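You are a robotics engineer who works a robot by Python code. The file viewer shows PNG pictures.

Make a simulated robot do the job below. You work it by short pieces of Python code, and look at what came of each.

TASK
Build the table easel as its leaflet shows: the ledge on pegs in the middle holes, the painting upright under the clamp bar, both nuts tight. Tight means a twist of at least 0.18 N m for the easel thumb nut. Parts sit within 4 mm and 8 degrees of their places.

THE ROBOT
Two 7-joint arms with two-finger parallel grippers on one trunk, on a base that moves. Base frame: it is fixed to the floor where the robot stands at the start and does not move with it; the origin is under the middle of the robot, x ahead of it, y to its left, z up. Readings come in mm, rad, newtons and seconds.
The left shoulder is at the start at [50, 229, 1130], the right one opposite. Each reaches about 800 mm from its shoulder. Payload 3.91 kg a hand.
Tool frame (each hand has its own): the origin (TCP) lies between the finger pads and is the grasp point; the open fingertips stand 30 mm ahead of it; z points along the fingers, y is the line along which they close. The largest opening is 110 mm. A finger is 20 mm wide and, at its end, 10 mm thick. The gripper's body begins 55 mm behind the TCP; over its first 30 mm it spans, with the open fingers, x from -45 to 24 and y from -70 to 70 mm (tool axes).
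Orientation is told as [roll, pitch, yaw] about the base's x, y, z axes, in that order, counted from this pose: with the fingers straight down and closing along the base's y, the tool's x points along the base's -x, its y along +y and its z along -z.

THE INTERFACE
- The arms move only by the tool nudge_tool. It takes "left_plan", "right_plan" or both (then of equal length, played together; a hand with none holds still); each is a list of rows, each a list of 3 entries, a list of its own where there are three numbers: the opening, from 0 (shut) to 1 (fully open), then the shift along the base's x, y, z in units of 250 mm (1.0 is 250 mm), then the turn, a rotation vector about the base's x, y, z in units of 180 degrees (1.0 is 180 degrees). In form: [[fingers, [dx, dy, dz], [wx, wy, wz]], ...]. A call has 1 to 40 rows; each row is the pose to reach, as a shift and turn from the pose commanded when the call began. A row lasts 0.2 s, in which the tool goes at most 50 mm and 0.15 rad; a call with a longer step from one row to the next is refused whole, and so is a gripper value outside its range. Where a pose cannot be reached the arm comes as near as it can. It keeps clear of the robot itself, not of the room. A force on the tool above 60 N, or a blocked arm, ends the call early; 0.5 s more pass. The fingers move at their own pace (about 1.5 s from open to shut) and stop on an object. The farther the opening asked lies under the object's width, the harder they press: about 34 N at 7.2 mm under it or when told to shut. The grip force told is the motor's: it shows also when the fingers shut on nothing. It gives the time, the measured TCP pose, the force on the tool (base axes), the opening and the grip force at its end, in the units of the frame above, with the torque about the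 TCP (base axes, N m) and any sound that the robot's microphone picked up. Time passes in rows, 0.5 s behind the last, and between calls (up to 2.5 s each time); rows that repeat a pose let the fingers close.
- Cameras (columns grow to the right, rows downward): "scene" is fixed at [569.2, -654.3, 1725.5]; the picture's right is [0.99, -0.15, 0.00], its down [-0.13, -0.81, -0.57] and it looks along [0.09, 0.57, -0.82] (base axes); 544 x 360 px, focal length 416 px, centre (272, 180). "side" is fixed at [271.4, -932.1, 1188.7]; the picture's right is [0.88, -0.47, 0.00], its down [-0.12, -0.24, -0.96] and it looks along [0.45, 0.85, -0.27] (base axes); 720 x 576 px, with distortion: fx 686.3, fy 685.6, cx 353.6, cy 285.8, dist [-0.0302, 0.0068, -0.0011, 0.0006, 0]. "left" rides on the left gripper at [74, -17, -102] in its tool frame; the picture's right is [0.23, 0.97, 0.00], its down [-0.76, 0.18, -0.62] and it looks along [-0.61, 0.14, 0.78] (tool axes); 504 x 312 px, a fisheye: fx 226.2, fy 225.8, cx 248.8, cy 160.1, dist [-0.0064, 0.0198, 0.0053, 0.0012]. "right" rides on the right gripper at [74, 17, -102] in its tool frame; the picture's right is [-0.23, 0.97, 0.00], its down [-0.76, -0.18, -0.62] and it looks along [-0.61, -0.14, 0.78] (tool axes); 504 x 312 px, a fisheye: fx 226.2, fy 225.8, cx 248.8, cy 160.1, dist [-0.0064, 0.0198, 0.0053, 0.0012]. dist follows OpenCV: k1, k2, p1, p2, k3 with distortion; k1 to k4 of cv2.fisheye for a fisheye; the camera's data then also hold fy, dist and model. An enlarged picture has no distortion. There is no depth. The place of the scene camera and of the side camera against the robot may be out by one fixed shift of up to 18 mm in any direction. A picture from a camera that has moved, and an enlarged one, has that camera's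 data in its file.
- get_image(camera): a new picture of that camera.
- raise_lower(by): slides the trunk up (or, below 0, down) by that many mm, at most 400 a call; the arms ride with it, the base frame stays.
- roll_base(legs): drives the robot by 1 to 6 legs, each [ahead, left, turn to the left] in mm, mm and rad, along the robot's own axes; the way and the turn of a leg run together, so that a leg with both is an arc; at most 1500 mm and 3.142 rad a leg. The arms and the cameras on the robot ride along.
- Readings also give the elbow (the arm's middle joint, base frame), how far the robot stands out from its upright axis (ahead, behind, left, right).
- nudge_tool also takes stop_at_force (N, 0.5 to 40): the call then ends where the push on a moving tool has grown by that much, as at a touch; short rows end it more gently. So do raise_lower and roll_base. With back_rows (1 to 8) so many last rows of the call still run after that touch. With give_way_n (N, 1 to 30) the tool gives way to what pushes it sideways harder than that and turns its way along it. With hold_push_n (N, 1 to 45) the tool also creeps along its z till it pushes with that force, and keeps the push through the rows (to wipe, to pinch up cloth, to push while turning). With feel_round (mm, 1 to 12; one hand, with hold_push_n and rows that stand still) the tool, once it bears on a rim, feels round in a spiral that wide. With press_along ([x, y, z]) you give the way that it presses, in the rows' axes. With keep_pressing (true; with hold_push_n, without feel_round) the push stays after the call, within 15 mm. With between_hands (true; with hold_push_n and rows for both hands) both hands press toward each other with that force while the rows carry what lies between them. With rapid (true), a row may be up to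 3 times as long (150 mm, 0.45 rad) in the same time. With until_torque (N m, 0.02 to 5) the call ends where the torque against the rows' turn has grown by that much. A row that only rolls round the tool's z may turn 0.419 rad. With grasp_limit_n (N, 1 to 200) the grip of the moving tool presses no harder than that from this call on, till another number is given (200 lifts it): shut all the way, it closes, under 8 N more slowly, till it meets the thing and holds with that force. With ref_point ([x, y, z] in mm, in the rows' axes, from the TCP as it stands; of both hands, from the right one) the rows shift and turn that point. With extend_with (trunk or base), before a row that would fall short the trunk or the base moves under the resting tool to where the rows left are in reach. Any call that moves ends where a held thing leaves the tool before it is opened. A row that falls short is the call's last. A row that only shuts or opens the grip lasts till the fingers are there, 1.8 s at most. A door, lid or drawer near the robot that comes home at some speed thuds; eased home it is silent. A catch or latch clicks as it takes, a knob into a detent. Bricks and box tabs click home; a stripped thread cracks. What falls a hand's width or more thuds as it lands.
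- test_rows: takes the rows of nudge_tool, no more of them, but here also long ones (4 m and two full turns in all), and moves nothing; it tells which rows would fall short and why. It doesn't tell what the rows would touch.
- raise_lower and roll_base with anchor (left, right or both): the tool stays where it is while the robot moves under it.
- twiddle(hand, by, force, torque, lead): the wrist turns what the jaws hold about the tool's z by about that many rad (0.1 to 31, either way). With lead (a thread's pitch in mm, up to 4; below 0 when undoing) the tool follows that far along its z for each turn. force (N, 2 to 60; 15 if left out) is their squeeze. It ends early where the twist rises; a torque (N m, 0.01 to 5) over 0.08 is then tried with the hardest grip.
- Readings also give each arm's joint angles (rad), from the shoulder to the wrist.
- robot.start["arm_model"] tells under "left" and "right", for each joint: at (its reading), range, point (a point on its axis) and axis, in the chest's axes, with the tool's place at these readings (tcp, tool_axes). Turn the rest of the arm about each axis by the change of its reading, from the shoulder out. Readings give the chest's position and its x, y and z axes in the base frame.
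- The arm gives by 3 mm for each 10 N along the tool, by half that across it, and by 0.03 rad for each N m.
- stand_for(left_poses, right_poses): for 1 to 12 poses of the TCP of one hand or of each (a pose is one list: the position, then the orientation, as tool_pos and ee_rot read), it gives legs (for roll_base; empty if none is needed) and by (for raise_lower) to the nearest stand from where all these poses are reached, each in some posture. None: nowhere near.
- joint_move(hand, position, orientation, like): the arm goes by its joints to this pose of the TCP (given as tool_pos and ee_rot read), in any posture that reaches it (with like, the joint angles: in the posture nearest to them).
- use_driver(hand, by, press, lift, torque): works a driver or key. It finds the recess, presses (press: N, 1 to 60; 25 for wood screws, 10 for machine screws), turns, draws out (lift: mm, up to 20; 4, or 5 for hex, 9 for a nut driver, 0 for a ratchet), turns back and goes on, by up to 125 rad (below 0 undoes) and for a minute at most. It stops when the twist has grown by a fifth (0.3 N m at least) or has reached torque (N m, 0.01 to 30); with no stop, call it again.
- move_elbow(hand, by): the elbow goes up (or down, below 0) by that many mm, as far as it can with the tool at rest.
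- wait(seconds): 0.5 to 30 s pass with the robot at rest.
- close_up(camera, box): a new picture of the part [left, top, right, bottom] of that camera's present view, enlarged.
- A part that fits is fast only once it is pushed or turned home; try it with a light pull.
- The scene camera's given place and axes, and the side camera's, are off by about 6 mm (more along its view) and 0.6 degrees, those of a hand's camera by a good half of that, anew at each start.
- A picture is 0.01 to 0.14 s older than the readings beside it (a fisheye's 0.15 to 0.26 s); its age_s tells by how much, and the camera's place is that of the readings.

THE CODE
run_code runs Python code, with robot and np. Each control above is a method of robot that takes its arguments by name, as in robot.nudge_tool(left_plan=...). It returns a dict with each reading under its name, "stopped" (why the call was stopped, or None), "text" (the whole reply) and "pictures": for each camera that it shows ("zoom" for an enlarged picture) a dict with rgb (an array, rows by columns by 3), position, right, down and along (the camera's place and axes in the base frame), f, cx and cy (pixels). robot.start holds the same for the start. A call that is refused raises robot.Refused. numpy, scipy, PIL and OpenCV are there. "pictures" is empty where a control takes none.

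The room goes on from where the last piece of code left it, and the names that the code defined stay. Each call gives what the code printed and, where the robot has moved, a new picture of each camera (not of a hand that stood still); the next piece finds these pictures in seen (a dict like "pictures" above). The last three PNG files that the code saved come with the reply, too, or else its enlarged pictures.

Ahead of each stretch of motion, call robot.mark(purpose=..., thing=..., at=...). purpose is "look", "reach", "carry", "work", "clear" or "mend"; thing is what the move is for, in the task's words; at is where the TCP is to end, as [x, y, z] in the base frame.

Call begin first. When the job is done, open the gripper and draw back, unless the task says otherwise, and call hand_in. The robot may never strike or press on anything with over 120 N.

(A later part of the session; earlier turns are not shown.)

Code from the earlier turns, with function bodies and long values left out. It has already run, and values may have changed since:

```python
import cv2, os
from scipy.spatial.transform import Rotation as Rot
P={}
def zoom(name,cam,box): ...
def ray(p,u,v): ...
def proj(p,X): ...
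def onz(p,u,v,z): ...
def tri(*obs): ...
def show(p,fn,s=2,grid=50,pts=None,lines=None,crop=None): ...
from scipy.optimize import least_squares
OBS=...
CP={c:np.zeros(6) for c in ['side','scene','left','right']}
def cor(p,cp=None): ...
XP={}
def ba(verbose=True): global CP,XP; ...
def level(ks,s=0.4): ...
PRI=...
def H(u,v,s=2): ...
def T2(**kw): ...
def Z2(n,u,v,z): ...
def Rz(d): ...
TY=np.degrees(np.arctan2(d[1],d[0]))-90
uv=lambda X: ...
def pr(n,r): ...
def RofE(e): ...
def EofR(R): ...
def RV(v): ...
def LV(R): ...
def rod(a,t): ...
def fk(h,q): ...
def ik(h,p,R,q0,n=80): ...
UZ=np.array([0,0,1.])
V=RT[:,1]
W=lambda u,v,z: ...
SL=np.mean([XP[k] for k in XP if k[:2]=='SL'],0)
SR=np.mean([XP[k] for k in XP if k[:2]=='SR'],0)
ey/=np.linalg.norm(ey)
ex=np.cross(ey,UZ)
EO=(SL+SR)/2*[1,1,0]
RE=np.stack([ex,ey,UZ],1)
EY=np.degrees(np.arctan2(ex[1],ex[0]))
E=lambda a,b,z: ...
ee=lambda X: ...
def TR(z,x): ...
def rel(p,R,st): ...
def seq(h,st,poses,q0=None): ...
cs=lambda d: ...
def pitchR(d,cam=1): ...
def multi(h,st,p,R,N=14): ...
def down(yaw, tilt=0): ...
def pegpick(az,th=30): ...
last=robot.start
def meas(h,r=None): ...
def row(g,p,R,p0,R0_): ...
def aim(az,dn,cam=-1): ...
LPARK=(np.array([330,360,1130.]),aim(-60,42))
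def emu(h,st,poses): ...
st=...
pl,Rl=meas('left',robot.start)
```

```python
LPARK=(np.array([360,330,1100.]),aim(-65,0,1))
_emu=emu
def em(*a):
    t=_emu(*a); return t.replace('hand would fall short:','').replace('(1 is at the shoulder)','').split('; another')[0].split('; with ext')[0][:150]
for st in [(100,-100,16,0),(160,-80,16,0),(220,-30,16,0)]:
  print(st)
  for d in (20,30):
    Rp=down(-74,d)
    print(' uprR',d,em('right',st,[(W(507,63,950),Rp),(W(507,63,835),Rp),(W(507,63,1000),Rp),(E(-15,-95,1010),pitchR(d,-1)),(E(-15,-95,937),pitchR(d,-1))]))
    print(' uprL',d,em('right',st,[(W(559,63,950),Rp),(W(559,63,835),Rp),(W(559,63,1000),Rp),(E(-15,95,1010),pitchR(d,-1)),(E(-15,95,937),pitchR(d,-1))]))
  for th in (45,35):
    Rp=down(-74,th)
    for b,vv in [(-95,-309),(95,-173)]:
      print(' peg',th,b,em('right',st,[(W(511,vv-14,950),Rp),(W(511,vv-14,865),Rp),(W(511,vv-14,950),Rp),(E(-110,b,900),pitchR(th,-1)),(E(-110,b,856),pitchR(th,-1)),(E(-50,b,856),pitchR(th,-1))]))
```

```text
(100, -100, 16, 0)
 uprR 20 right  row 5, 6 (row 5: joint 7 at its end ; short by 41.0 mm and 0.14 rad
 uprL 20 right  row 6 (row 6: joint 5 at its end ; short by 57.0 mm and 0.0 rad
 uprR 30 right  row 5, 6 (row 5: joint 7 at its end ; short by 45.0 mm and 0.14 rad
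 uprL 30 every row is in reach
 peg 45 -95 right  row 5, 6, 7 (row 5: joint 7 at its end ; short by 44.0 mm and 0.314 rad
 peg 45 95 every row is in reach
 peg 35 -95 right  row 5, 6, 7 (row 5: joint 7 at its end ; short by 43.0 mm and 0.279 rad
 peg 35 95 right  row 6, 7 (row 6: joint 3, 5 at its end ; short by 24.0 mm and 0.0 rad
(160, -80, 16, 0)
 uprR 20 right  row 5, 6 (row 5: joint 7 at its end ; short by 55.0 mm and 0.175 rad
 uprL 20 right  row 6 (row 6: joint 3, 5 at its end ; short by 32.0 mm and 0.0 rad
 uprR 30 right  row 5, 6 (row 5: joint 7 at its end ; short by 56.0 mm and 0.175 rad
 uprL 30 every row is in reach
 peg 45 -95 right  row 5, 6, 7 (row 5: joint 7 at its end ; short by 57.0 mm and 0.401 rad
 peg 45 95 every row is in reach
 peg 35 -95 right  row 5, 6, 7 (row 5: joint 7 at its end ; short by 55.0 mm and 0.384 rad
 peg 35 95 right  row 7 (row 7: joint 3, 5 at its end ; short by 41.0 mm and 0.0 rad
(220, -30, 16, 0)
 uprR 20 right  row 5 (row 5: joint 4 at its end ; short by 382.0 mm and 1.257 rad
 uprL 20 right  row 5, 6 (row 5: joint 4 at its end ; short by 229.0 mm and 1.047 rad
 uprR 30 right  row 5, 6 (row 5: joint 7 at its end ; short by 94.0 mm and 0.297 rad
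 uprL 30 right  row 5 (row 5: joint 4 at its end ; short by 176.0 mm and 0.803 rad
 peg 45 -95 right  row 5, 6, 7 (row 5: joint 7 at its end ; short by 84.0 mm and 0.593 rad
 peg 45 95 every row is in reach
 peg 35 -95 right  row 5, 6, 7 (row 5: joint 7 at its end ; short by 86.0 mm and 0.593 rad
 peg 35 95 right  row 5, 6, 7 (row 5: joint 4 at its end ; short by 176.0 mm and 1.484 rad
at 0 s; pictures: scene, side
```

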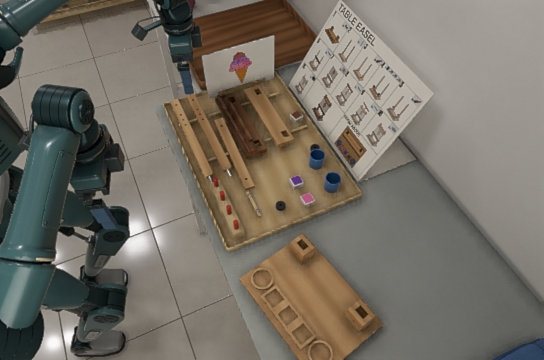

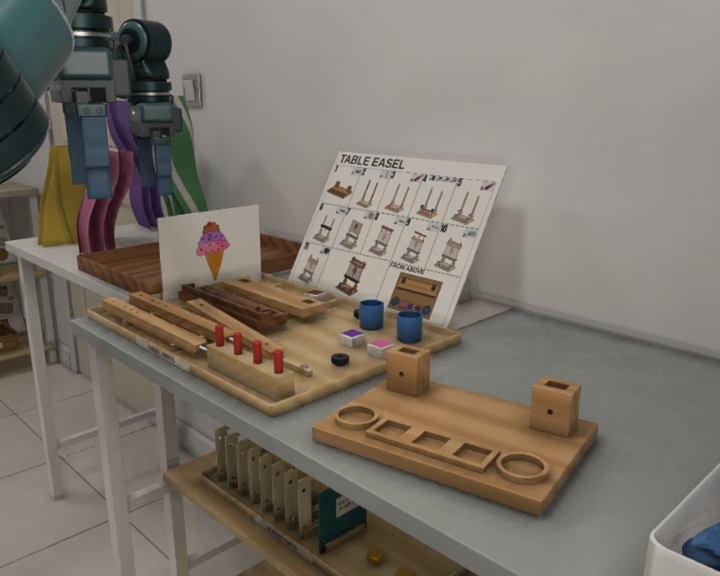

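```python
def pegtest(st,th,cam,Rp,off,zz=856):
  for b,vv in [(-95,-309),(95,-173)]:
      p=W(511,vv,865)+off
      print(' peg',th,cam,b,em('right',st,[(p+[0,0,80],Rp),(p,Rp),(p+[0,0,80],Rp),(E(-110,b,zz+45),pitchR(th,cam)),(E(-110,b,zz),pitchR(th,cam)),(E(-50,b,zz),pitchR(th,cam))]))
for st in [(100,-200,16,0),(150,-250,16,0),(110,-260,30,0)]:
  print(st)
  for d in (30,):
    Rp=down(-74,d)
    print(' uprR',d,em('right',st,[(W(507,50,950),Rp),(W(507,50,835),Rp),(W(507,50,1000),Rp),(E(-15,-95,1010),pitchR(d,-1)),(E(-15,-95,945),pitchR(d,-1))]))
    print(' uprL',d,em('right',st,[(W(559,50,950),Rp),(W(559,50,835),Rp),(W(559,50,1000),Rp),(E(-15,95,1010),pitchR(d,-1)),(E(-15,95,945),pitchR(d,-1))]))
  pegtest(st,45,-1,down(-74,45),-14*V)
for st in [(100,-100,16,0),(160,-80,16,0),(220,-30,16,0)]:
  print(st)
  for d in (20,):
    Rp=down(106,-d)
    print(' uprR top',d,em('right',st,[(W(507,50,950),Rp),(W(507,50,835),Rp),(W(507,50,1000),Rp),(E(-15,-95,1010),pitchR(d,1)),(E(-15,-95,945),pitchR(d,1))]))
  pegtest(st,35,1,pegpick(-74,35),10*V)
```

```text
(100, -200, 16, 0)
 uprR 30 every row is in reach
 uprL 30 every row is in reach
 peg 45 -1 -95 every row is in reach
 peg 45 -1 95 every row is in reach
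(150, -250, 16, 0)
 uprR 30 every row is in reach
 uprL 30 right  row 2, 3, 4, 6 (row 2: joint 2 at its end ; short by 3.0 mm and 0.017 rad
 peg 45 -1 -95 every row is in reach
 peg 45 -1 95 right  row 5, 6 (row 5: joint 4 at its end ; short by 40.0 mm and 0.332 rad
(110, -260, 30, 0)
 uprR 30 every row is in reach
 uprL 30 right  row 6 (row 6: joint 5 at its end ; short by 28.0 mm and 0.0 rad
 peg 45 -1 -95 every row is in reach
 peg 45 -1 95 right  row 5, 6, 7 (row 5: joint 4 at its end ; short by 59.0 mm and 0.489 rad
(100, -100, 16, 0)
 uprR top 20 right  row 2, 3, 4, 5 (row 2: joint 7 at its end ; short by 45.0 mm and 0.175 rad
 peg 35 1 -95 every row is in reach
 peg 35 1 95 right  row 6, 7 (row 6: joint 3, 5 at its end ; short by 22.0 mm and 0.0 rad
(160, -80, 16, 0)
 uprR top 20 right  row 4 (row 4: joint 7 at its end ; short by 51.0 mm and 0.0 rad
 peg 35 1 -95 every row is in reach
 peg 35 1 95 right  row 7 (row 7: joint 3, 5 at its end ; short by 39.0 mm and 0.0 rad
(220, -30, 16, 0)
 uprR top 20 every row is in reach
 peg 35 1 -95 every row is in reach
 peg 35 1 95 right  row 5, 6, 7 (row 5: joint 4 at its end ; short by 222.0 mm and 1.693 rad
at 0 s; pictures: scene, side
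```

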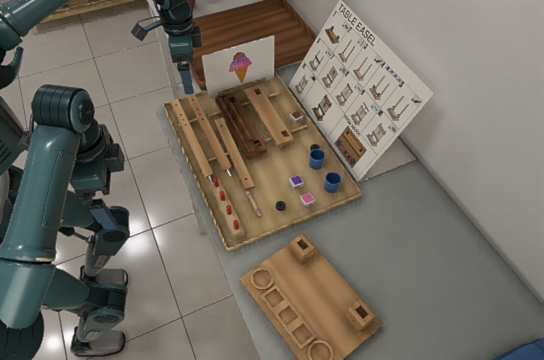

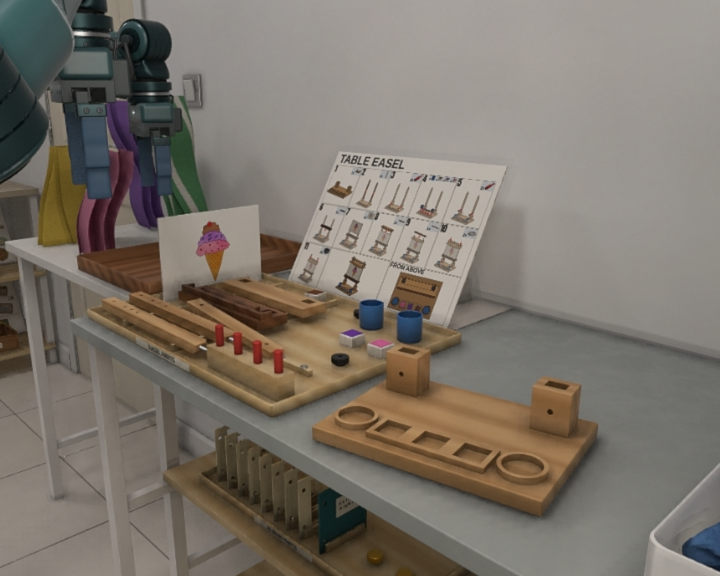

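```python
def brief(r,hs=('right',)):
    global last
    last=r
    for h in hs:
        if h+'_tool_pos' in r:
            p,R=meas(h,r)
            print(h,'p',p,'uv',uv(p),'E',ee(p),'rot',np.degrees(r[h+'_ee_rot']),'F',r.get(h+'_force'),'T',r.get(h+'_ft_torque'),'gap',r.get(h+'_finger_gap'),'grip',r.get(h+'_grip_force'))
            print('   q',r.get(h+'_joint angles'),'elbow uv',uv(r[h+'_elbow']))
    print('   stopped:',r.get('stopped'),'| t',r.get('clock'),'chest',r.get('chest position'))
    known=('clock','left_','right_','trunk travel','robot x','stands out','chest ')
    for L in r['text'].split('\n'):
        if not L.startswith(known): print('   >',L)
    return r
def drive(u,v,hd,**kw):
    x,y,th=last['robot x, y, heading']; t=W(u,v,0)[:2]-[x,y]; phi=np.radians(hd)-th
    a=Rz(-np.degrees(th+phi/2))[:2,:2]@t/np.sinc(phi/2/np.pi)
    return brief(robot.roll_base(legs=[[float(a[0]),float(a[1]),float(phi)]],**kw),('right','left'))
robot.mark(purpose='reach',thing='upright',at=[float(x) for x in W(507,58,836)])
r=drive(100,-200,TY); print(r['robot x, y, heading'],r['chest axes'])
```

```text
right p [ 561.9 -253.2 1122. ] uv [ 469.67 -399.06 1122.  ] E [-147.    157.05 1122.  ] rot [ 0.11  0.11 15.81] F [-0.6, -0.6, 0.0] T [0.02, -0.01, 0.02] gap 110.0 grip 0.1
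   q [1.758, 0.855, -1.157, 1.995, -1.203, 2.011, -1.892] elbow uv [ 365.37 -644.36 1177.7 ]
left p [ 596.8  139.8 1069.1] uv [ 612.16  -31.14 1069.1 ] E [  68.13  487.78 1069.1 ] rot [-0.06  0.   15.81] F [0.5, -0.5, -0.2] T [0.02, 0.01, -0.01] gap 110.0 grip 0.0
   q [1.852, 0.597, -1.578, 1.485, -1.351, 1.74, -2.236] elbow uv [ 416.43  191.55 1204.  ]
   stopped: None | t 2.4 chest [155.9, -159.0, 1130.2]
[155.8, -158.5, 0.275] [[0.9621, 0.2728, 0.0], [-0.2728, 0.9621, -0.0002], [-0.0001, 0.0002, 1.0]]
at 2 s; pictures: scene, right, left, side
```

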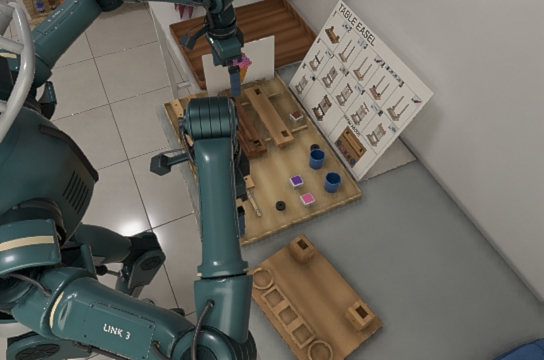

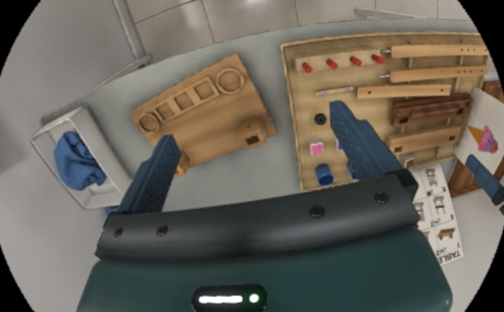

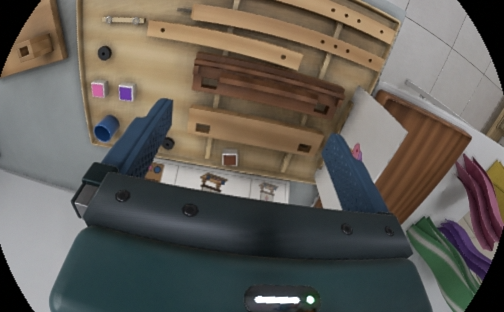

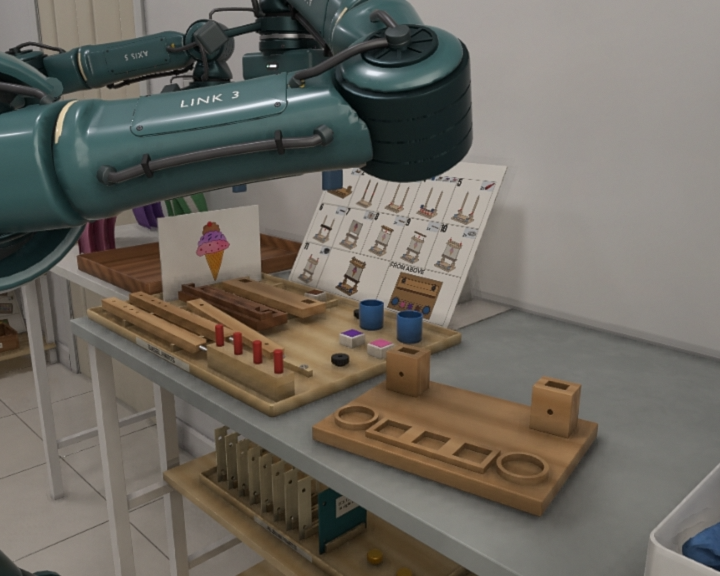

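```python
def zc(name,cam,X,half,pic=None):
    # close-up centred on the world point X, half width in mm
    p=dict(pic or robot.get_image(camera=cam)['pictures'][cam]); p['cam']=cam; q=cor(p)
    u,v=proj(q,X)[0]; w=p['f']*half/np.linalg.norm(np.array(X)-q['position'])
    Hh,Ww=p['rgb'].shape[:2]; hh=w*(1 if cam in('left','right') else Hh/Ww)
    box=[max(0,u-w),max(0,v-hh),min(Ww,u+w),min(Hh,v+hh)]
    z=zoom(name,cam,[float(round(b)) for b in box]); z['cam']=cam; return z
def blob(p,X,rad,kind='dark'):
    q=cor(p); u,v=proj(q,X)[0]; X=np.array(X,float)
    r=max(np.linalg.norm(proj(q,X+d*rad)[0]-[u,v]) for d in (q['right'],q['down']))
    im=np.array(p['rgb'],float); Hh,Ww=im.shape[:2]; R=int(2.2*r)+3
    if not(R<u<Ww-R and R<v<Hh-R): return None
    x0,y0=int(u)-R,int(v)-R; c=im[y0:y0+2*R+1,x0:x0+2*R+1]
    if kind=='dark': g=-c.sum(2)
    elif kind=='sat': g=c.max(2)-c.min(2)
    c2=cv2.resize(g,None,fx=4,fy=4,interpolation=cv2.INTER_CUBIC)
    yy,xx=np.mgrid[:c2.shape[0],:c2.shape[1]]; xx=(xx+.5)/4-.5+x0; yy=(yy+.5)/4-.5+y0
    d=np.hypot(xx-u,yy-v); bg=np.median(c2[d<2.0*r]); pk=np.percentile(c2[d<1.6*r],97)
    if pk-bg<40: return None
    n,lab=cv2.connectedComponents((c2>bg+.45*(pk-bg)).astype(np.uint8)); best=None
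    for i in range(1,n):
        m=lab==i; a=m.sum()/16
        if not .15*np.pi*r*r<a<1.8*np.pi*r*r: continue
        cu,cv=xx[m].mean(),yy[m].mean(); dd=np.hypot(cu-u,cv-v)
        if dd<1.3*r and (best is None or dd<best[0]): best=(dd,cu,cv)
    return None if best is None else best[1:]
def auto(name,keys,rad=3.3):
    p=P[name]
    for k in keys:
        b=blob(p,XP[k],rad)
        if b is not None:
            OBS[k][name]=b; print(name,k,'off',onz(cor(p),*b,XP[k][2])-XP[k])
zc('l2a','left',XP['B2'],90); zc('l2b','left',W(640,-220,815),130); zc('r2a','right',E(-70,40,830),150)
auto('l2a',['A0','A1','A2','A3','B0','B1','B2','B3','T1']); auto('l2b',['T2'])
for n in ['l2a','l2b','r2a']: show(cor(P[n]),n+'.png',2,pts=list(XP.values()))
```

```text
l2a B1 off [-3.36  0.06  0.  ]
l2a B2 off [-3.41  0.02  0.  ]
l2a B3 off [-3.39  0.1   0.  ]
l2b T2 off [-3.04 -0.49  0.  ]
at 2 s; pictures: l2a.png, l2b.png, r2a.png
```

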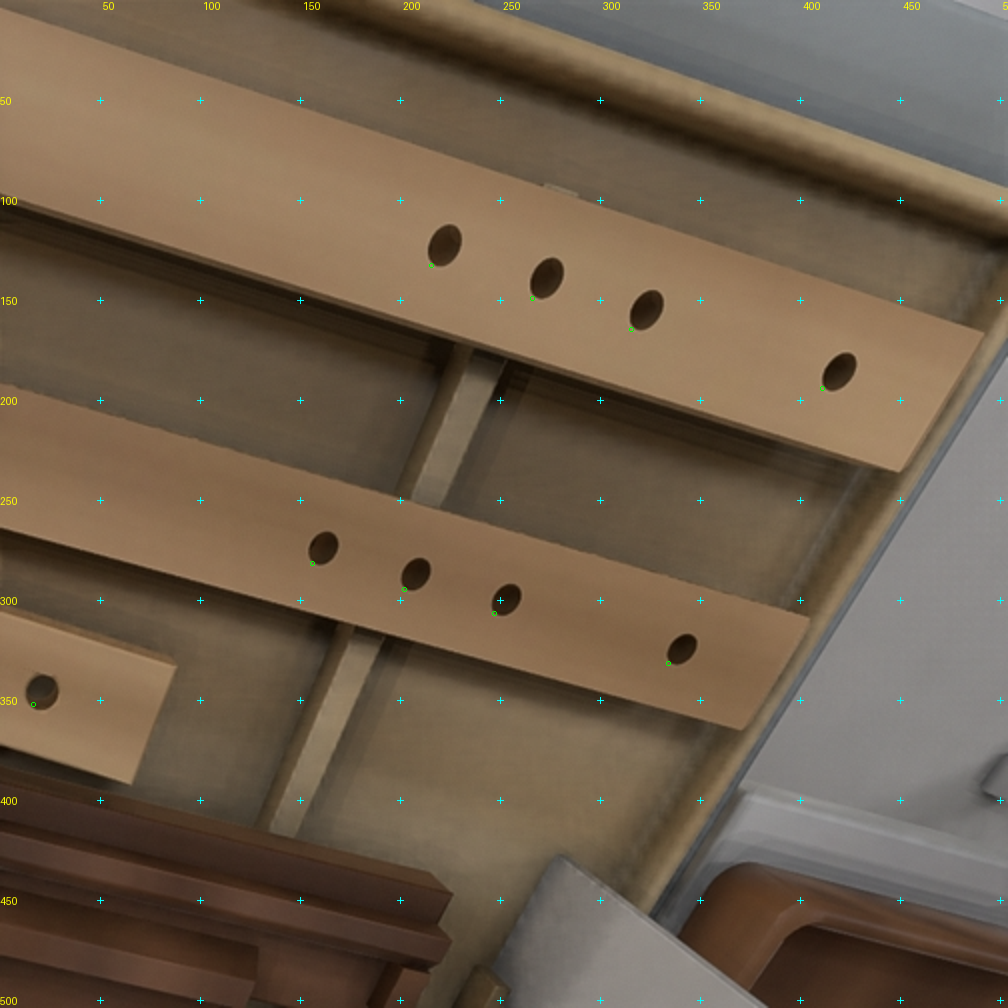

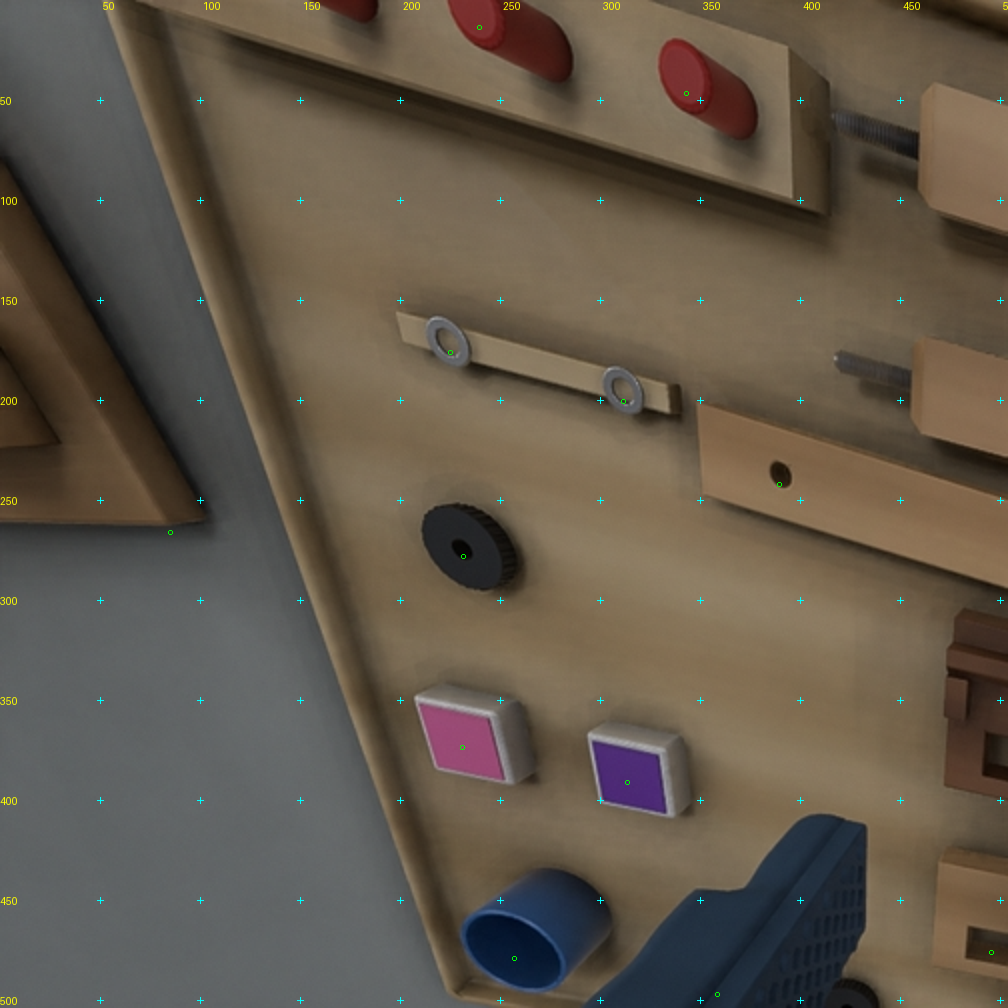

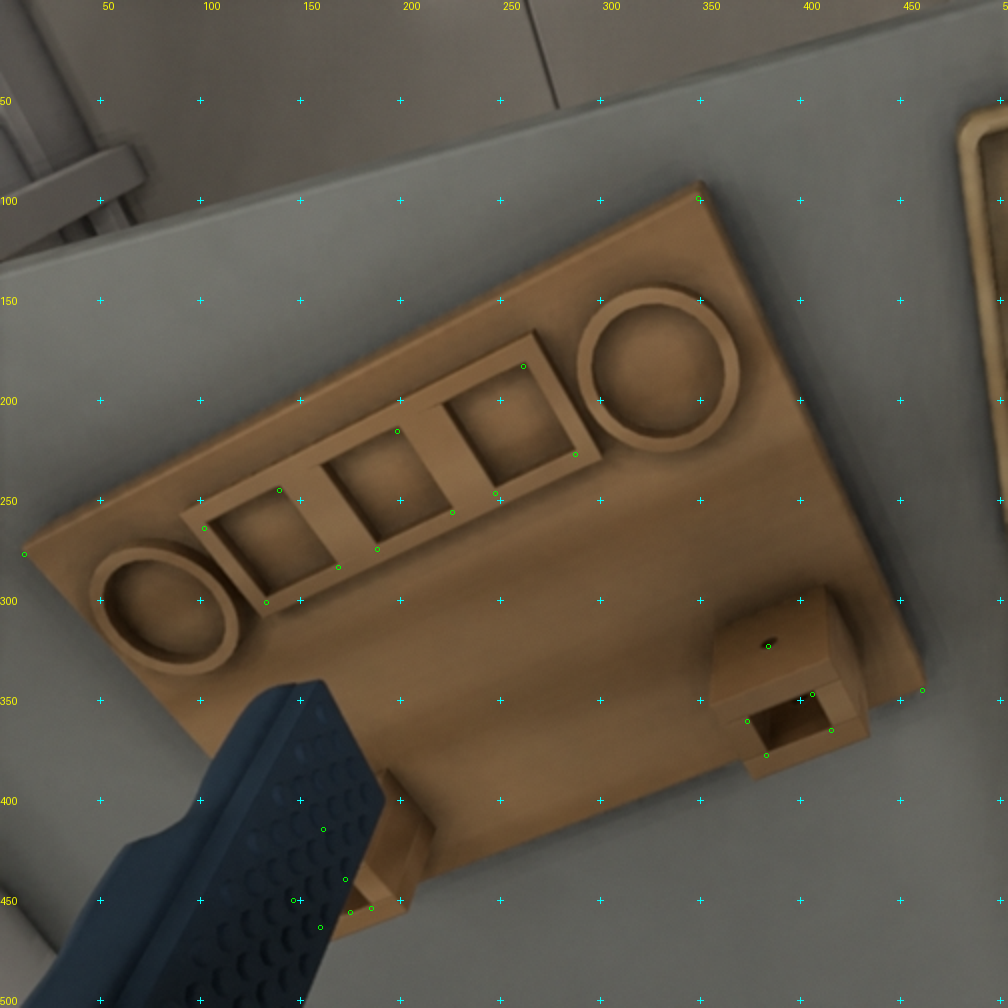

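```python
def add(n,**kw):
    for k,(u,v) in kw.items(): OBS.setdefault(k,{})[n]=H(u,v)
add('l2a',A3=(445,245),A2=(547,278),A1=(647,310),A0=(839,371),B3=(323,548),B2=(416,574),B1=(507,599),B0=(682,649),T1=(42,692))
add('l2b',T2=(780,474),W1=(623,389),W2=(448,341),N1=(461,549),P4=(685,76),pink=(461,741),purple=(631,777),cup2=(512,948))
add('r2a',F1bl=(577,450),F1br=(496,488),F1fl=(525,360),F2bl=(454,507),F2br=(378,544),F3bl=(340,562),F3br=(267,596),F3fr=(204,521),F3fl=(280,484),HL=(769,642),SLfl=(814,690),SLbl=(833,726),SLbr=(768,750),SLfr=(748,716),bFR=(22,547))
from scipy.sparse import lil_matrix
NU={}
def gkey(p): return (p['cam'],)+tuple(np.round(p['position'],1))
def cor(p,cp=None,nu=None):
    c=(cp or CP)[p['cam']]+(NU if nu is None else nu).get(gkey(p),0)
    A=np.stack([p['right'],p['down'],p['along']],1)
    A2=A@RV(c[3:])
    q=dict(p); q['position']=np.array(p['position'])+A@c[:3]; q['right'],q['down'],q['along']=A2.T
    return q
def ba(verbose=True):
    global CP,XP,NU
    keys=[k for k in OBS if len(OBS[k])>1]; cams=['side','scene','left','right']
    X0=[XP[k] if k in XP else tri(*[(cor(P[n]),u,v) for n,(u,v) in OBS[k].items()])[0] for k in keys]
    names=sorted({n for k in keys for n in OBS[k]})
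    G=sorted({gkey(P[n]) for n in names if P[n]['cam'] in('left','right')}); ng=len(G)
    idx={n:[i for i,k in enumerate(keys) if n in OBS[k]] for n in names}
    rays={};A0={}
    for n in names:
        p=P[n];A0[n]=A=np.stack([p['right'],p['down'],p['along']],1)
        rays[n]=np.array([np.linalg.solve(A,ray(p,*OBS[keys[i]][n])[1]) for i in idx[n]])
    Aof={c:np.stack([robot.start['pictures'][c][a] for a in ['right','down','along']],1) for c in cams}
    gi={n:(G.index(gkey(P[n])) if P[n]['cam'] in('left','right') else -1) for n in names}
    o=27+6*ng
    def res(x,det=False):
        cp={c:x[6*i:6*i+6] for i,c in enumerate(cams)}; sh=x[24:27]; nu=x[27:o].reshape(-1,6); X=x[o:].reshape(-1,3); out=[];D={}
        for n in names:
            c6=cp[P[n]['cam']]+(nu[gi[n]] if gi[n]>=0 else 0); t=np.linalg.norm(c6[3:])+1e-12
            c=(X[idx[n]]-P[n]['position']-A0[n]@c6[:3])@(A0[n]@rod(c6[3:]/t,t)); L=np.linalg.norm(c,axis=1)[:,None]
            e=(c/L-rays[n])*L
            sig=np.maximum(L*(0.0004 if gi[n]<0 else 0.001),0.2)
            out.append((e/sig).ravel()); D[n]=np.linalg.norm(e,axis=1)
        for c in cams:
            if c in('side','scene'):
                out.append((cp[c][:3]-Aof[c].T@sh)/np.array([3.5,3.5,6])); out.append(cp[c][3:]/np.radians(.4))
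            else: out.append(cp[c][:3]/np.array([2,2,3])); out.append(cp[c][3:]/np.radians(.25))
        out.append(sh/8); out.append((nu/np.array([.4,.4,.4,.0017,.0017,.0017])).ravel())
        Xd=dict(zip(keys,X))
        for f in PRI: out.append(np.atleast_1d(f(Xd,cp)))
        return D if det else np.concatenate(out)
    x0=np.concatenate([np.concatenate([CP[c] for c in cams]),np.zeros(3),np.ravel([NU.get(g,np.zeros(6)) for g in G]),np.ravel(X0)])
    s=least_squares(res,x0,x_scale='jac',loss='soft_l1',f_scale=2,max_nfev=25)
    CP={c:s.x[6*i:6*i+6] for i,c in enumerate(cams)}; XP.update(zip(keys,s.x[o:].reshape(-1,3))); NU=dict(zip(G,s.x[27:o].reshape(-1,6)))
    D=res(s.x,True)
    print('cost',s.cost,'shift',s.x[24:27])
    for c in cams: print(c,CP[c][:3],np.degrees(CP[c][3:]))
    for g in G: print(g[0],np.array(g[1:]),NU[g][:3],np.degrees(NU[g][3:]))
    for i,k in enumerate(keys):
        e={n:round(float(D[n][idx[n].index(i)]),1) for n in OBS[k]}
        if verbose or max(e.values())>.8: print(k,uv(XP[k]),{n:v for n,v in e.items() if v>.5})
ba()
def easel():
    global SL,SR,ex,ey,EO,RE,EY
    SL=np.mean([XP[k] for k in XP if k[:2]=='SL'],0); SR=np.mean([XP[k] for k in XP if k[:2]=='SR'],0)
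    ey=SL-SR; print('span',np.linalg.norm(ey),'z',SL[2],SR[2]); ey[2]=0; ey/=np.linalg.norm(ey); ex=np.cross(ey,UZ); EO=(SL+SR)/2*[1,1,0]
    RE=np.stack([ex,ey,UZ],1); EY=np.degrees(np.arctan2(ex[1],ex[0])); print(EY,EO)
easel()
```

```text
cost 49.51194790444365 shift [ 7.42  8.31 -5.9 ]
side [ 1.48  2.46 14.57] [-0.2   0.03 -0.01]
scene [ 8.02 -3.87 13.72] [0.38 0.38 0.  ]
left [-3.1  -0.52  0.47] [ 0.05 -0.11 -0.02]
right [ 0.26 -0.24 -3.26] [ 0.07 -0.07 -0.2 ]
left [ 430.6  151.  1171.7] [-0.02  0.02 -0.4 ] [0.11 0.01 0.  ]
left [ 528.2  104.1 1172.5] [-0.08 -0.04  0.41] [-0.1  -0.02 -0.  ]
right [ 290.5 -184.1 1222.7] [ 0.04 -0.02 -0.06] [ 0.02 -0.02  0.03]
right [ 485.9 -256.9 1223.2] [-0.03  0.02  0.01] [-0.01  0.01 -0.07]
A0 [504.81 154.34 833.55] {}
A1 [504.91 110.58 833.47] {}
A2 [504.94  88.65 833.47] {}
A3 [504.83  66.67 833.43] {}
B0 [556.83 154.43 833.59] {}
B1 [556.7  110.56 833.48] {}
B2 [556.75  88.58 833.49] {}
B3 [556.74  66.5  833.53] {}
T1 [596.69  15.4  838.23] {}
T2 [ 591.45 -173.32  820.1 ] {}
W1 [ 580.01 -222.69  816.52] {}
W2 [ 579.47 -274.21  816.53] {}
N1 [ 638.94 -284.    818.73] {}
P1 [ 509.11 -308.76  868.34] {}
P2 [ 509.26 -263.73  868.41] {}
P3 [ 509.24 -218.72  868.22] {}
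P4 [ 509.31 -173.73  868.44] {}
bFL [ 469.45 -420.8   817.6 ] {'cb': 1.1, 'rb': 1.0}
bFR [ 524.92 -682.89  817.75] {}
bBR [ 708.74 -643.73  818.19] {}
bBL [ 653.93 -382.37  817.9 ] {}
SLbl [ 628.07 -414.67  871.39] {}
SLbr [ 633.07 -438.55  871.22] {'lp': 1.3, 'cp': 0.7}
SLfr [ 617.98 -441.72  871.29] {'lp': 0.6}
SLfl [ 612.89 -417.86  871.38] {'lp': 0.9}
SRbl [ 667.27 -600.54  871.39] {}
SRbr [ 671.95 -623.91  871.44] {}
SRfr [ 656.84 -627.53  871.28] {}
SRfl [ 651.65 -603.96  871.34] {}
HL [ 606.2  -431.53  845.73] {'cb': 0.6, 'lp': 0.8}
HR [ 645.04 -617.18  845.69] {}
F1bl [ 532.6  -479.02  826.  ] {}
F1br [ 539.09 -509.66  825.98] {}
F1fl [ 501.81 -485.79  825.69] {}
F2bl [ 542.25 -525.94  826.06] {}
F2br [ 548.78 -556.55  825.98] {}
F2fl [ 511.73 -532.7   826.14] {}
F3bl [ 552.23 -572.56  825.92] {}
F3br [ 558.67 -603.4   826.03] {}
F3fl [ 521.39 -579.4   826.25] {}
F3fr [ 527.92 -610.74  826.07] {}
CLc [749.43 105.24 833.95] {}
CRc [748.81 -84.89 833.93] {}
brown [816.07 -23.77 824.69] {}
purple [ 708.77 -236.19  824.41] {}
pink [ 708.4  -298.34  824.67] {}
cup1 [ 788.22 -199.89  849.02] {}
cup2 [ 787.95 -284.49  848.63] {'cp': 0.7, 'l2b': 1.1}
span 189.81716982538995 z 871.3206628967716 871.3636185290306
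27.929616758223883 [ 761.75 -322.54    0.  ]
at 2 s; pictures: none, as the robot has not moved
```

```python
from scipy.interpolate import PchipInterpolator
GR={'left':1.0,'right':1.0}
def dense(p0,R0_,g0,wps,blend=30):
    # wps: list of (p,R,g); returns a dense, corner-rounded path
    Ps=[np.array(p0,float)];Rs=[R0_];Gs=[g0]
    for w in wps:
        Ps.append(np.array(w[0],float) if w[0] is not None else Ps[-1]); Rs.append(w[1] if w[1] is not None else Rs[-1]); Gs.append(w[2] if len(w)>2 and w[2] is not None else Gs[-1])
    out=[]
    for i in range(len(Ps)-1):
        w=LV(Rs[i+1]@Rs[i].T); L=max(np.linalg.norm(Ps[i+1]-Ps[i]),np.linalg.norm(w)*320,1e-3); n=max(1,int(L/2))
        for s in np.arange(n)/n: out.append(np.concatenate([Ps[i]+(Ps[i+1]-Ps[i])*s,Rot.from_matrix(RV(w*s)@Rs[i]).as_quat(),[Gs[i]+(Gs[i+1]-Gs[i])*s]]))
    out.append(np.concatenate([Ps[-1],Rot.from_matrix(Rs[-1]).as_quat(),[Gs[-1]]])); out=np.array(out)
    for i in range(1,len(out)):
        if out[i,3:7]@out[i-1,3:7]<0: out[i,3:7]*=-1
    k=int(blend/2); o2=out.copy()
    for i in range(len(out)):
        kk=min(k,i,len(out)-1-i); o2[i]=out[i-kk:i+kk+1].mean(0)
    return o2
def sample(D,n,ease=True):
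    q=Rot.from_quat(D[:,3:7]); c=np.maximum(np.linalg.norm(np.diff(D[:,:3],axis=0),axis=1),(q[1:]*q[:-1].inv()).magnitude()*320)+1e-6
    s=np.concatenate([[0],np.cumsum(c)]); v=np.ones(n)
    if ease and n>=4: v[0]=.55; v[-1]=.35; v[-2]=.7
    t=np.cumsum(v)/v.sum()*s[-1]
    return np.stack([np.interp(t,s,D[:,j]) for j in range(8)],1),s[-1]
def mkrows(plans,step=42,blend=30,hold=0,ease=True,gfirst=False):
    Ds={h:dense(*meas(h),GR[h],w,blend) for h,w in plans.items()}
    L=max(sample(D,4)[1] for D in Ds.values()); n=max(1,int(np.ceil(L/step+(1.4 if ease and L>2*step else 0))))
    if ease and n>=4: n=max(n,int(np.ceil(L/step+1.4)))
    rows={}
    for h,D in Ds.items():
        S,_=sample(D,n,ease); p0,Rr=meas(h)
        rows[h+'_plan']=[row(np.clip(D[-1,7] if gfirst else x[7],0,1),x[:3],Rot.from_quat(x[3:7]).as_matrix(),p0,Rr) for x in S]
        rows[h+'_plan']+= [rows[h+'_plan'][-1]]*hold
    return rows
def test(rows):
    t=robot.test_rows(**rows)['text'].split('\n')[0]; return t
def go(right=None,left=None,step=42,blend=30,hold=0,ease=True,check=True,gfirst=False,**kw):
    plans={h:w for h,w in (('right',right),('left',left)) if w}
    rows=mkrows(plans,step,blend,hold,ease,gfirst); n=len(next(iter(rows.values())))
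    assert n<=40,f'{n} rows'
    if check:
        t=test(rows)
        if not t.startswith('every row'): print('NOT MOVED:',t); return None
    r=robot.nudge_tool(**rows,**kw)
    for h in plans: GR[h]=rows[h+'_plan'][-1][0]
    print(n,'rows'); return brief(r,tuple(plans))
def mark(purpose,thing,at): robot.mark(purpose=purpose,thing=thing,at=[round(float(x),1) for x in at])
RpU=down(TY-90,30)
LP=(W(405,200,1100),aim(TY-70,-8,1))
tgt=W(504.9,54,905)
print(test(mkrows(dict(right=[(W(490,-150,1030),down(TY-55,20),.5),(W(504.9,54,940),RpU,.3),(tgt,RpU,.3)],left=[(W(500,150,1100),aim(TY-20,50,1)@RV([0,0,0]) if 0 else RV(LV(LP[1]@meas('left')[1].T)*.45)@meas('left')[1]),LP]))))
print(np.degrees(LV(LP[1]@meas('left')[1].T)))
```

```text
every row is in reach
[-104.59   36.16   78.91]
at 2 s; pictures: scene, side
```

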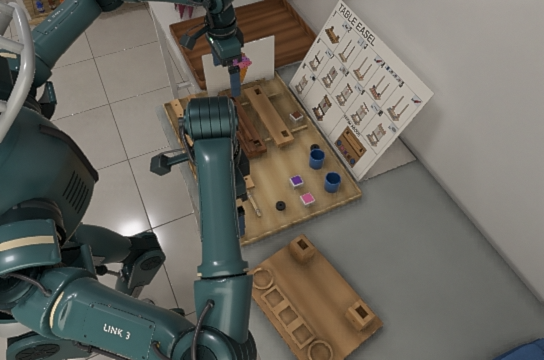

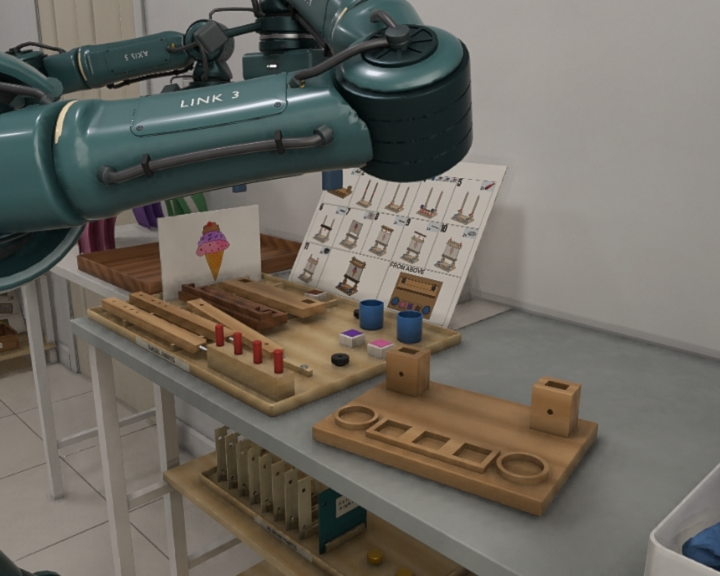

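```python
mark('reach','upright',W(504.9,54,842))
r=go(right=[(W(490,-150,1030),down(TY-55,20),.5),(W(504.9,54,940),RpU,.3),(tgt,RpU,.3)],left=[(W(500,150,1100),RV(LV(LP[1]@meas('left')[1].T)*.45)@meas('left')[1]),LP],blend=60)
zc('r3a','right',XP['A2'],75); auto('r3a',['A0','A1','A2','A3','B0','B1','B2','B3','T1'])
show(cor(P['r3a']),'a.png',2,pts=list(XP.values()))
```

```text
20 rows
right p [469.7 193.2 903.9] uv [504.85  55.4  903.9 ] E [-16.47 592.46 903.9 ] rot [ -0.17  29.97 -73.97] F [-0.4, -0.9, 1.0] T [0.01, -0.03, -0.04] gap 33.0 grip 0.0
   q [1.595, -0.258, -1.805, 1.211, -1.379, 0.838, -0.157] elbow uv [ 451.14 -326.58 1131.8 ]
left p [ 333.3  304.5 1100.6] uv [ 404.66  200.15 1100.6 ] E [ -84.85  754.69 1100.6 ] rot [179.79  82.1  -54.32] F [0.9, -0.2, -0.3] T [-0.01, 0.01, 0.03] gap 110.0 grip 0.0
   q [1.48, 1.991, -1.693, 1.874, 0.159, 1.375, -1.81] elbow uv [  50.13  326.29 1135.  ]
   stopped: None | t 6.9 chest [155.4, -158.2, 1128.8]
   > left joints allow a turn about the tool's z of: [2.094, -5.76]
   > right joints allow a turn about the tool's z of: [3.491, -2.793]
r3a A0 off [ 0.83 -1.31  0.  ]
r3a A1 off [ 0.87 -1.57  0.  ]
r3a A2 off [ 0.89 -1.71  0.  ]
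r3a A3 off [ 1.08 -1.63  0.  ]
r3a B0 off [ 0.88 -1.23  0.  ]
r3a B1 off [ 1.13 -1.37  0.  ]
r3a B2 off [ 1.11 -1.46  0.  ]
r3a B3 off [ 1.1  -1.45  0.  ]
at 7 s; pictures: scene, right, left, side, a.png
```

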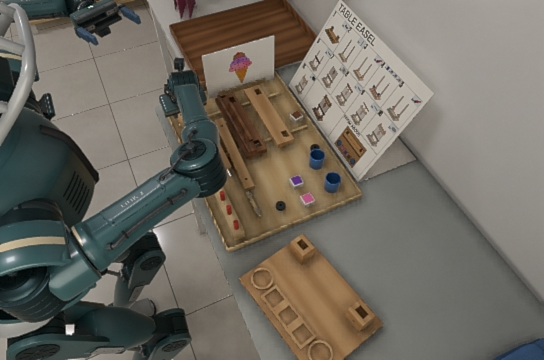

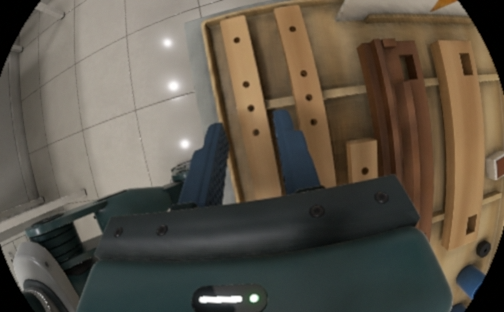

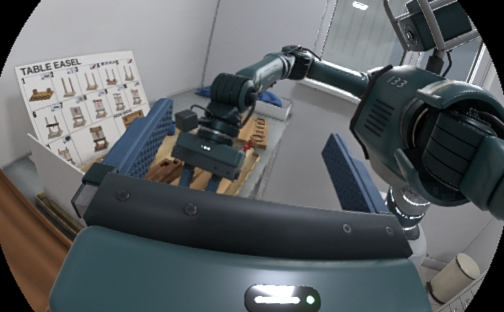

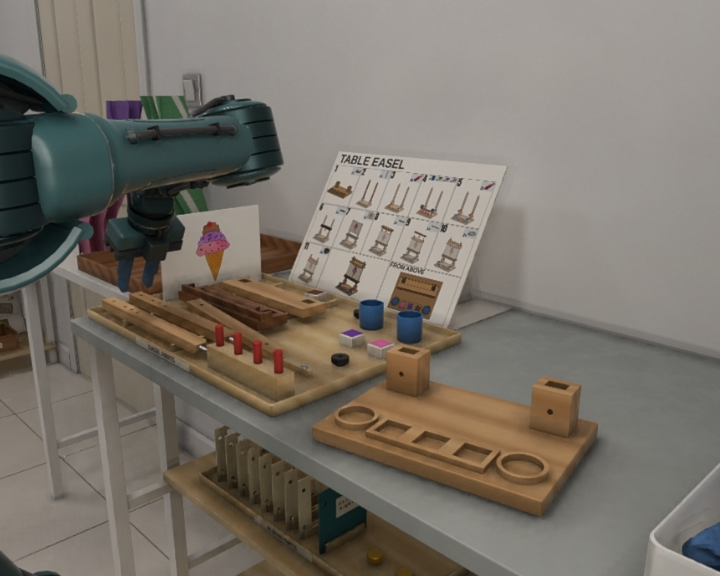

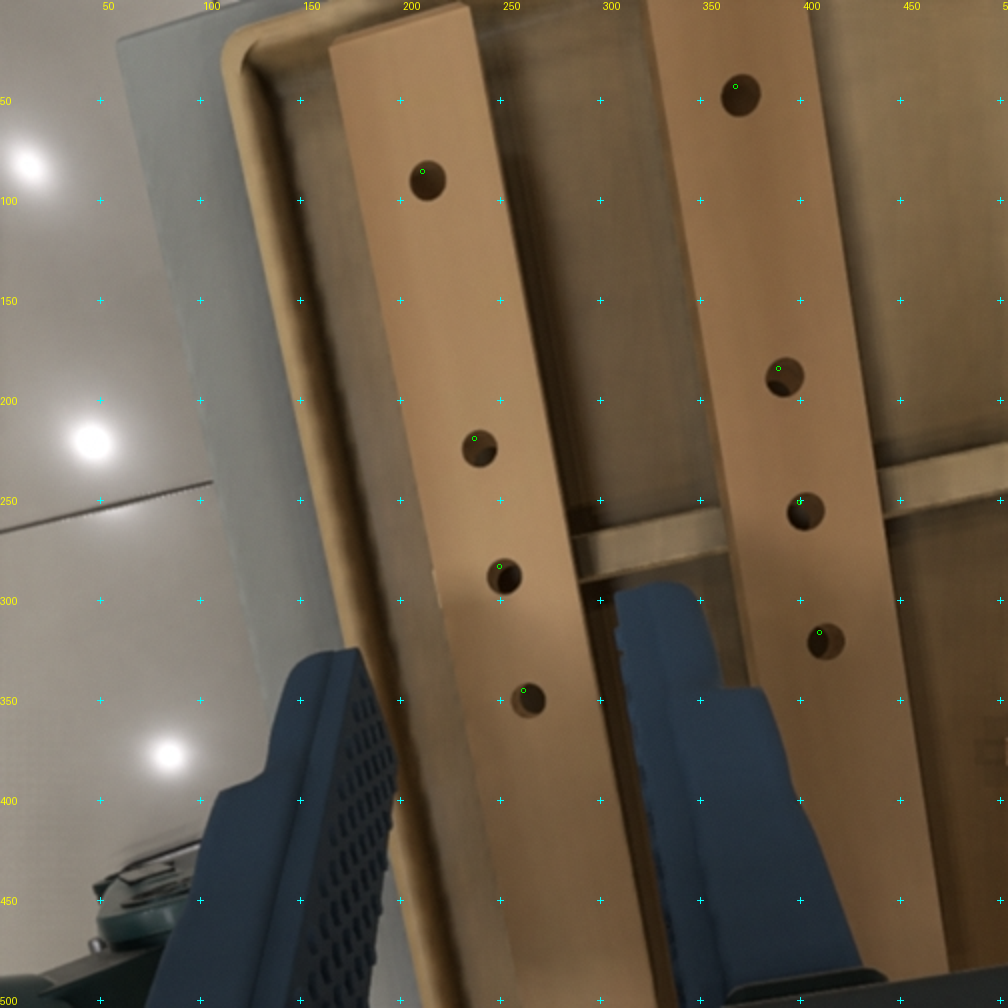

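```python
add('r3a',A0=(428,180),A1=(479.5,448.5),A2=(504.5,576.5),A3=(528,700),B0=(741,95),B1=(785,377),B2=(806,511),B3=(826,641.5))
def tool(h,X,r=None):
    p,R=meas(h,r); return R.T@(np.array(X)-p)
def fromtool(h,x,r=None):
    p,R=meas(h,r); return p+R@np.array(x,float)
def onplane(p,u,v,X0,n):
    o,d=ray(p,u,v); return o+d*((np.array(X0)-o)@n)/(d@n)
p,R=meas('right')
for q in [(359,648),(615,593),(398,785)]:
    print(tool('right',onplane(cor(P['r3a']),*H(*q),fromtool('right',[0,0,30]),R[:,2])))
print(tool('right',P['r3a']['position']),R.T@P['r3a']['along'])
ba(False)
for q in [(359,648),(615,593),(398,785)]:
    print(tool('right',onplane(cor(P['r3a']),*H(*q),fromtool('right',[0,0,30]),R[:,2])))
print([uv(XP[k]) for k in ['A0','A3','B0','B3']]); easel()
zc('s3','side',fromtool('right',[0,0,10]),90)
fing=lambda g:[[fromtool('right',[a,s*g/2,z]) for a,z in [(-10,-20),(-10,30),(10,30),(10,-20)]] for s in(1,-1)]
show(cor(P['s3']),'a.png',1.5,lines=fing(33))
```

```text
[  7.9  -16.28  30.  ]
[ 8.12 18.99 30.  ]
[-15.44 -17.5   30.  ]
[  74.17   17.84 -102.27] [-0.61 -0.14  0.78]
cost 50.58523895542025 shift [ 7.38  8.28 -6.7 ]
side [ 1.5   2.94 15.37] [-0.19  0.05 -0.01]
scene [ 7.84 -2.97 14.87] [0.39 0.39 0.01]
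left [-4.45 -0.88  0.77] [ 0.05 -0.11 -0.01]
right [-0.24 -0.54 -2.39] [ 0.05 -0.09 -0.17]
left [ 430.6  151.  1171.7] [-0.08  0.07 -0.3 ] [0.08 0.   0.  ]
left [ 528.2  104.1 1172.5] [-0.04 -0.1   0.32] [-0.07 -0.02 -0.  ]
right [ 290.5 -184.1 1222.7] [ 0.03  0.05 -0.04] [-0.   -0.01  0.03]
right [ 483.5  210.9 1029.5] [-0.01 -0.08  0.05] [ 0.01 -0.01  0.01]
right [ 485.9 -256.9 1223.2] [-0.03  0.01 -0.05] [-0.01  0.   -0.08]
bFL [ 469.4  -421.35  817.69] {'cb': 1.1, 'rb': 1.0}
SLbr [ 632.71 -439.16  871.28] {'lp': 1.3, 'cp': 0.6}
SLfl [ 612.57 -418.51  871.43] {'lp': 0.9}
cup2 [ 787.41 -285.37  848.73] {'cp': 0.7, 'l2b': 1.1}
[  8.24 -16.65  30.  ]
[ 8.43 18.37 30.  ]
[-14.93 -17.88  30.  ]
[array([504.89, 152.75, 833.71]), array([504.83,  65.18, 833.62]), array([556.74, 152.78, 833.78]), array([556.7 ,  65.08, 833.68])]
span 189.48351112806515 z 871.3775495460927 871.4043286326457
27.915032434219164 [ 761.5 -323.1    0. ]
at 7 s; pictures: a.png
```

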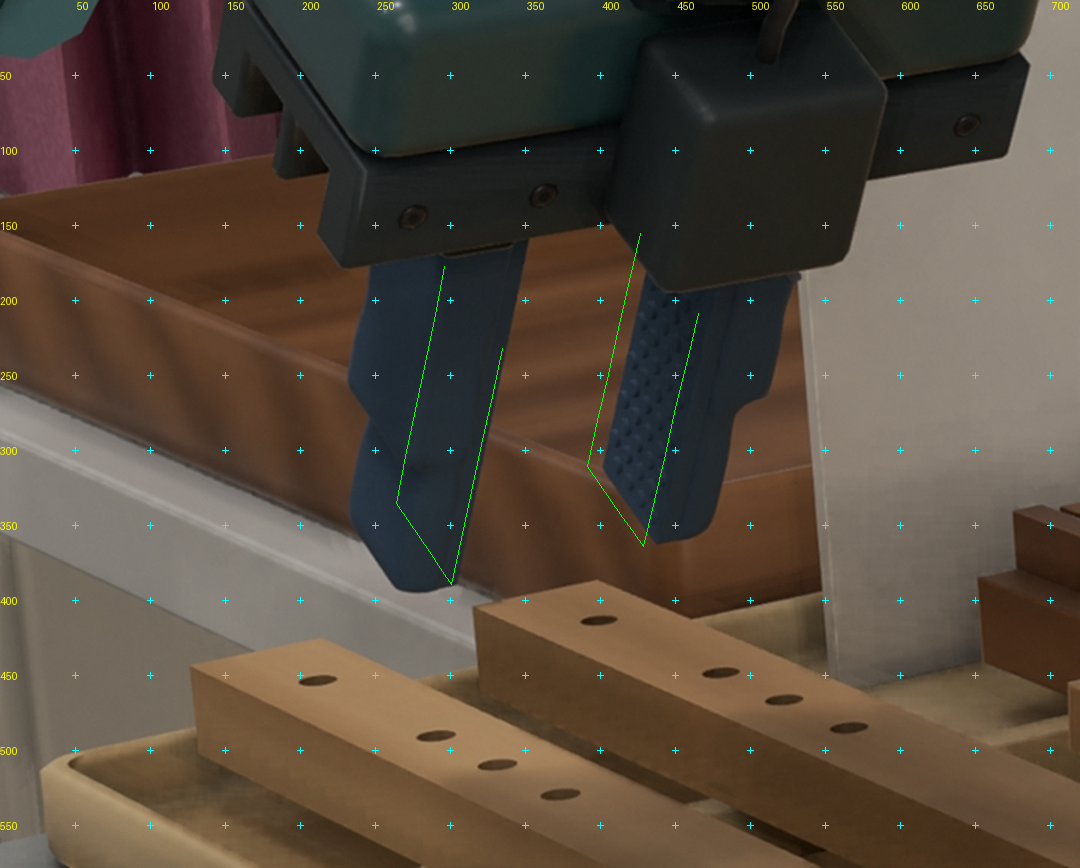

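```python
_p3,_R3=meas('right')
def fingprior(X,cp):
    q=cor(P['r3a'],cp,{})
    a=[_R3.T@(onplane(q,*H(*k),_p3+_R3[:,2]*30,_R3[:,2])-_p3) for k in [(359,648),(615,593)]]
    return np.array([(a[0][1]+a[1][1])/2/.12,((a[0][0]+a[1][0])/2-9.2)/.7])
def scaleprior(X,cp):
    f=lambda s:np.mean([X[k] for k in X if k[:2]==s],0)
    return np.array([(np.linalg.norm(f('SL')-f('SR'))-190)/.15,(np.linalg.norm(X['A0']-X['A3'])-88)/.15,(np.linalg.norm(X['P1']-X['P4'])-135)/.2])
PRI+= [fingprior,scaleprior]
ba(False); print([uv(XP[k]) for k in ['A0','A3','B0','B3']]); easel()
uA=uv(XP['A3'])[0]
r=go(right=[(W(uA,53,870),RpU),(W(uA,53,842),RpU)],step=20,blend=10)
show(cor(zc('r3b','right',XP['A2'],60)),'a.png',2,pts=list(XP.values()))
```

```text
cost 51.55971759597803 shift [ 7.1   6.51 -6.31]
side [ 2.02  3.52 12.74] [-0.16  0.02 -0.01]
scene [ 8.03 -2.09 12.45] [ 0.42  0.37 -0.  ]
left [-4.34 -0.99 -0.2 ] [ 0.04 -0.07 -0.  ]
right [-1.36 -0.92 -3.19] [ 0.03 -0.04 -0.17]
left [ 430.6  151.  1171.7] [-0.07  0.04 -0.38] [ 0.1   0.01 -0.  ]
left [ 528.2  104.1 1172.5] [-0.05 -0.08  0.38] [-0.09 -0.02  0.  ]
right [ 290.5 -184.1 1222.7] [-0.01  0.05 -0.14] [ 0.01 -0.01  0.04]
right [ 483.5  210.9 1029.5] [ 0.07 -0.08  0.16] [0.   0.01 0.02]
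right [ 485.9 -256.9 1223.2] [ 0.01  0.04 -0.06] [-0.02  0.02 -0.08]
bFL [ 468.87 -421.96  817.23] {'cb': 1.1, 'rb': 1.0}
SLbr [ 632.56 -439.77  870.97] {'lp': 1.4, 'cp': 0.7}
SLfl [ 612.37 -419.08  871.13] {'lp': 0.9}
cup2 [ 787.54 -285.58  848.5 ] {'cp': 0.7, 'l2b': 1.1}
[array([504.16, 153.65, 833.5 ]), array([504.11,  65.67, 833.48]), array([556.2 , 153.66, 833.61]), array([556.17,  65.61, 833.53])]
span 189.9782603074613 z 871.0698026909349 871.0708052269006
27.928420114055257 [ 761.63 -323.93    0.  ]
5 rows
right p [470.6 189.7 842.9] uv [504.75  51.79 842.9 ] E [-16.57 590.12 842.9 ] rot [ -0.17  29.97 -74.08] F [0.0, -0.8, 1.1] T [0.02, -0.01, -0.02] gap 33.0 grip 0.1
   q [1.482, -0.272, -1.885, 1.164, -1.436, 0.756, -0.183] elbow uv [ 448.93 -325.22 1093.9 ]
   stopped: None | t 8.2 chest [155.5, -158.2, 1128.8]
   > right joints allow a turn about the tool's z of: [3.316, -2.793]
at 8 s; pictures: scene, right, side, a.png
```

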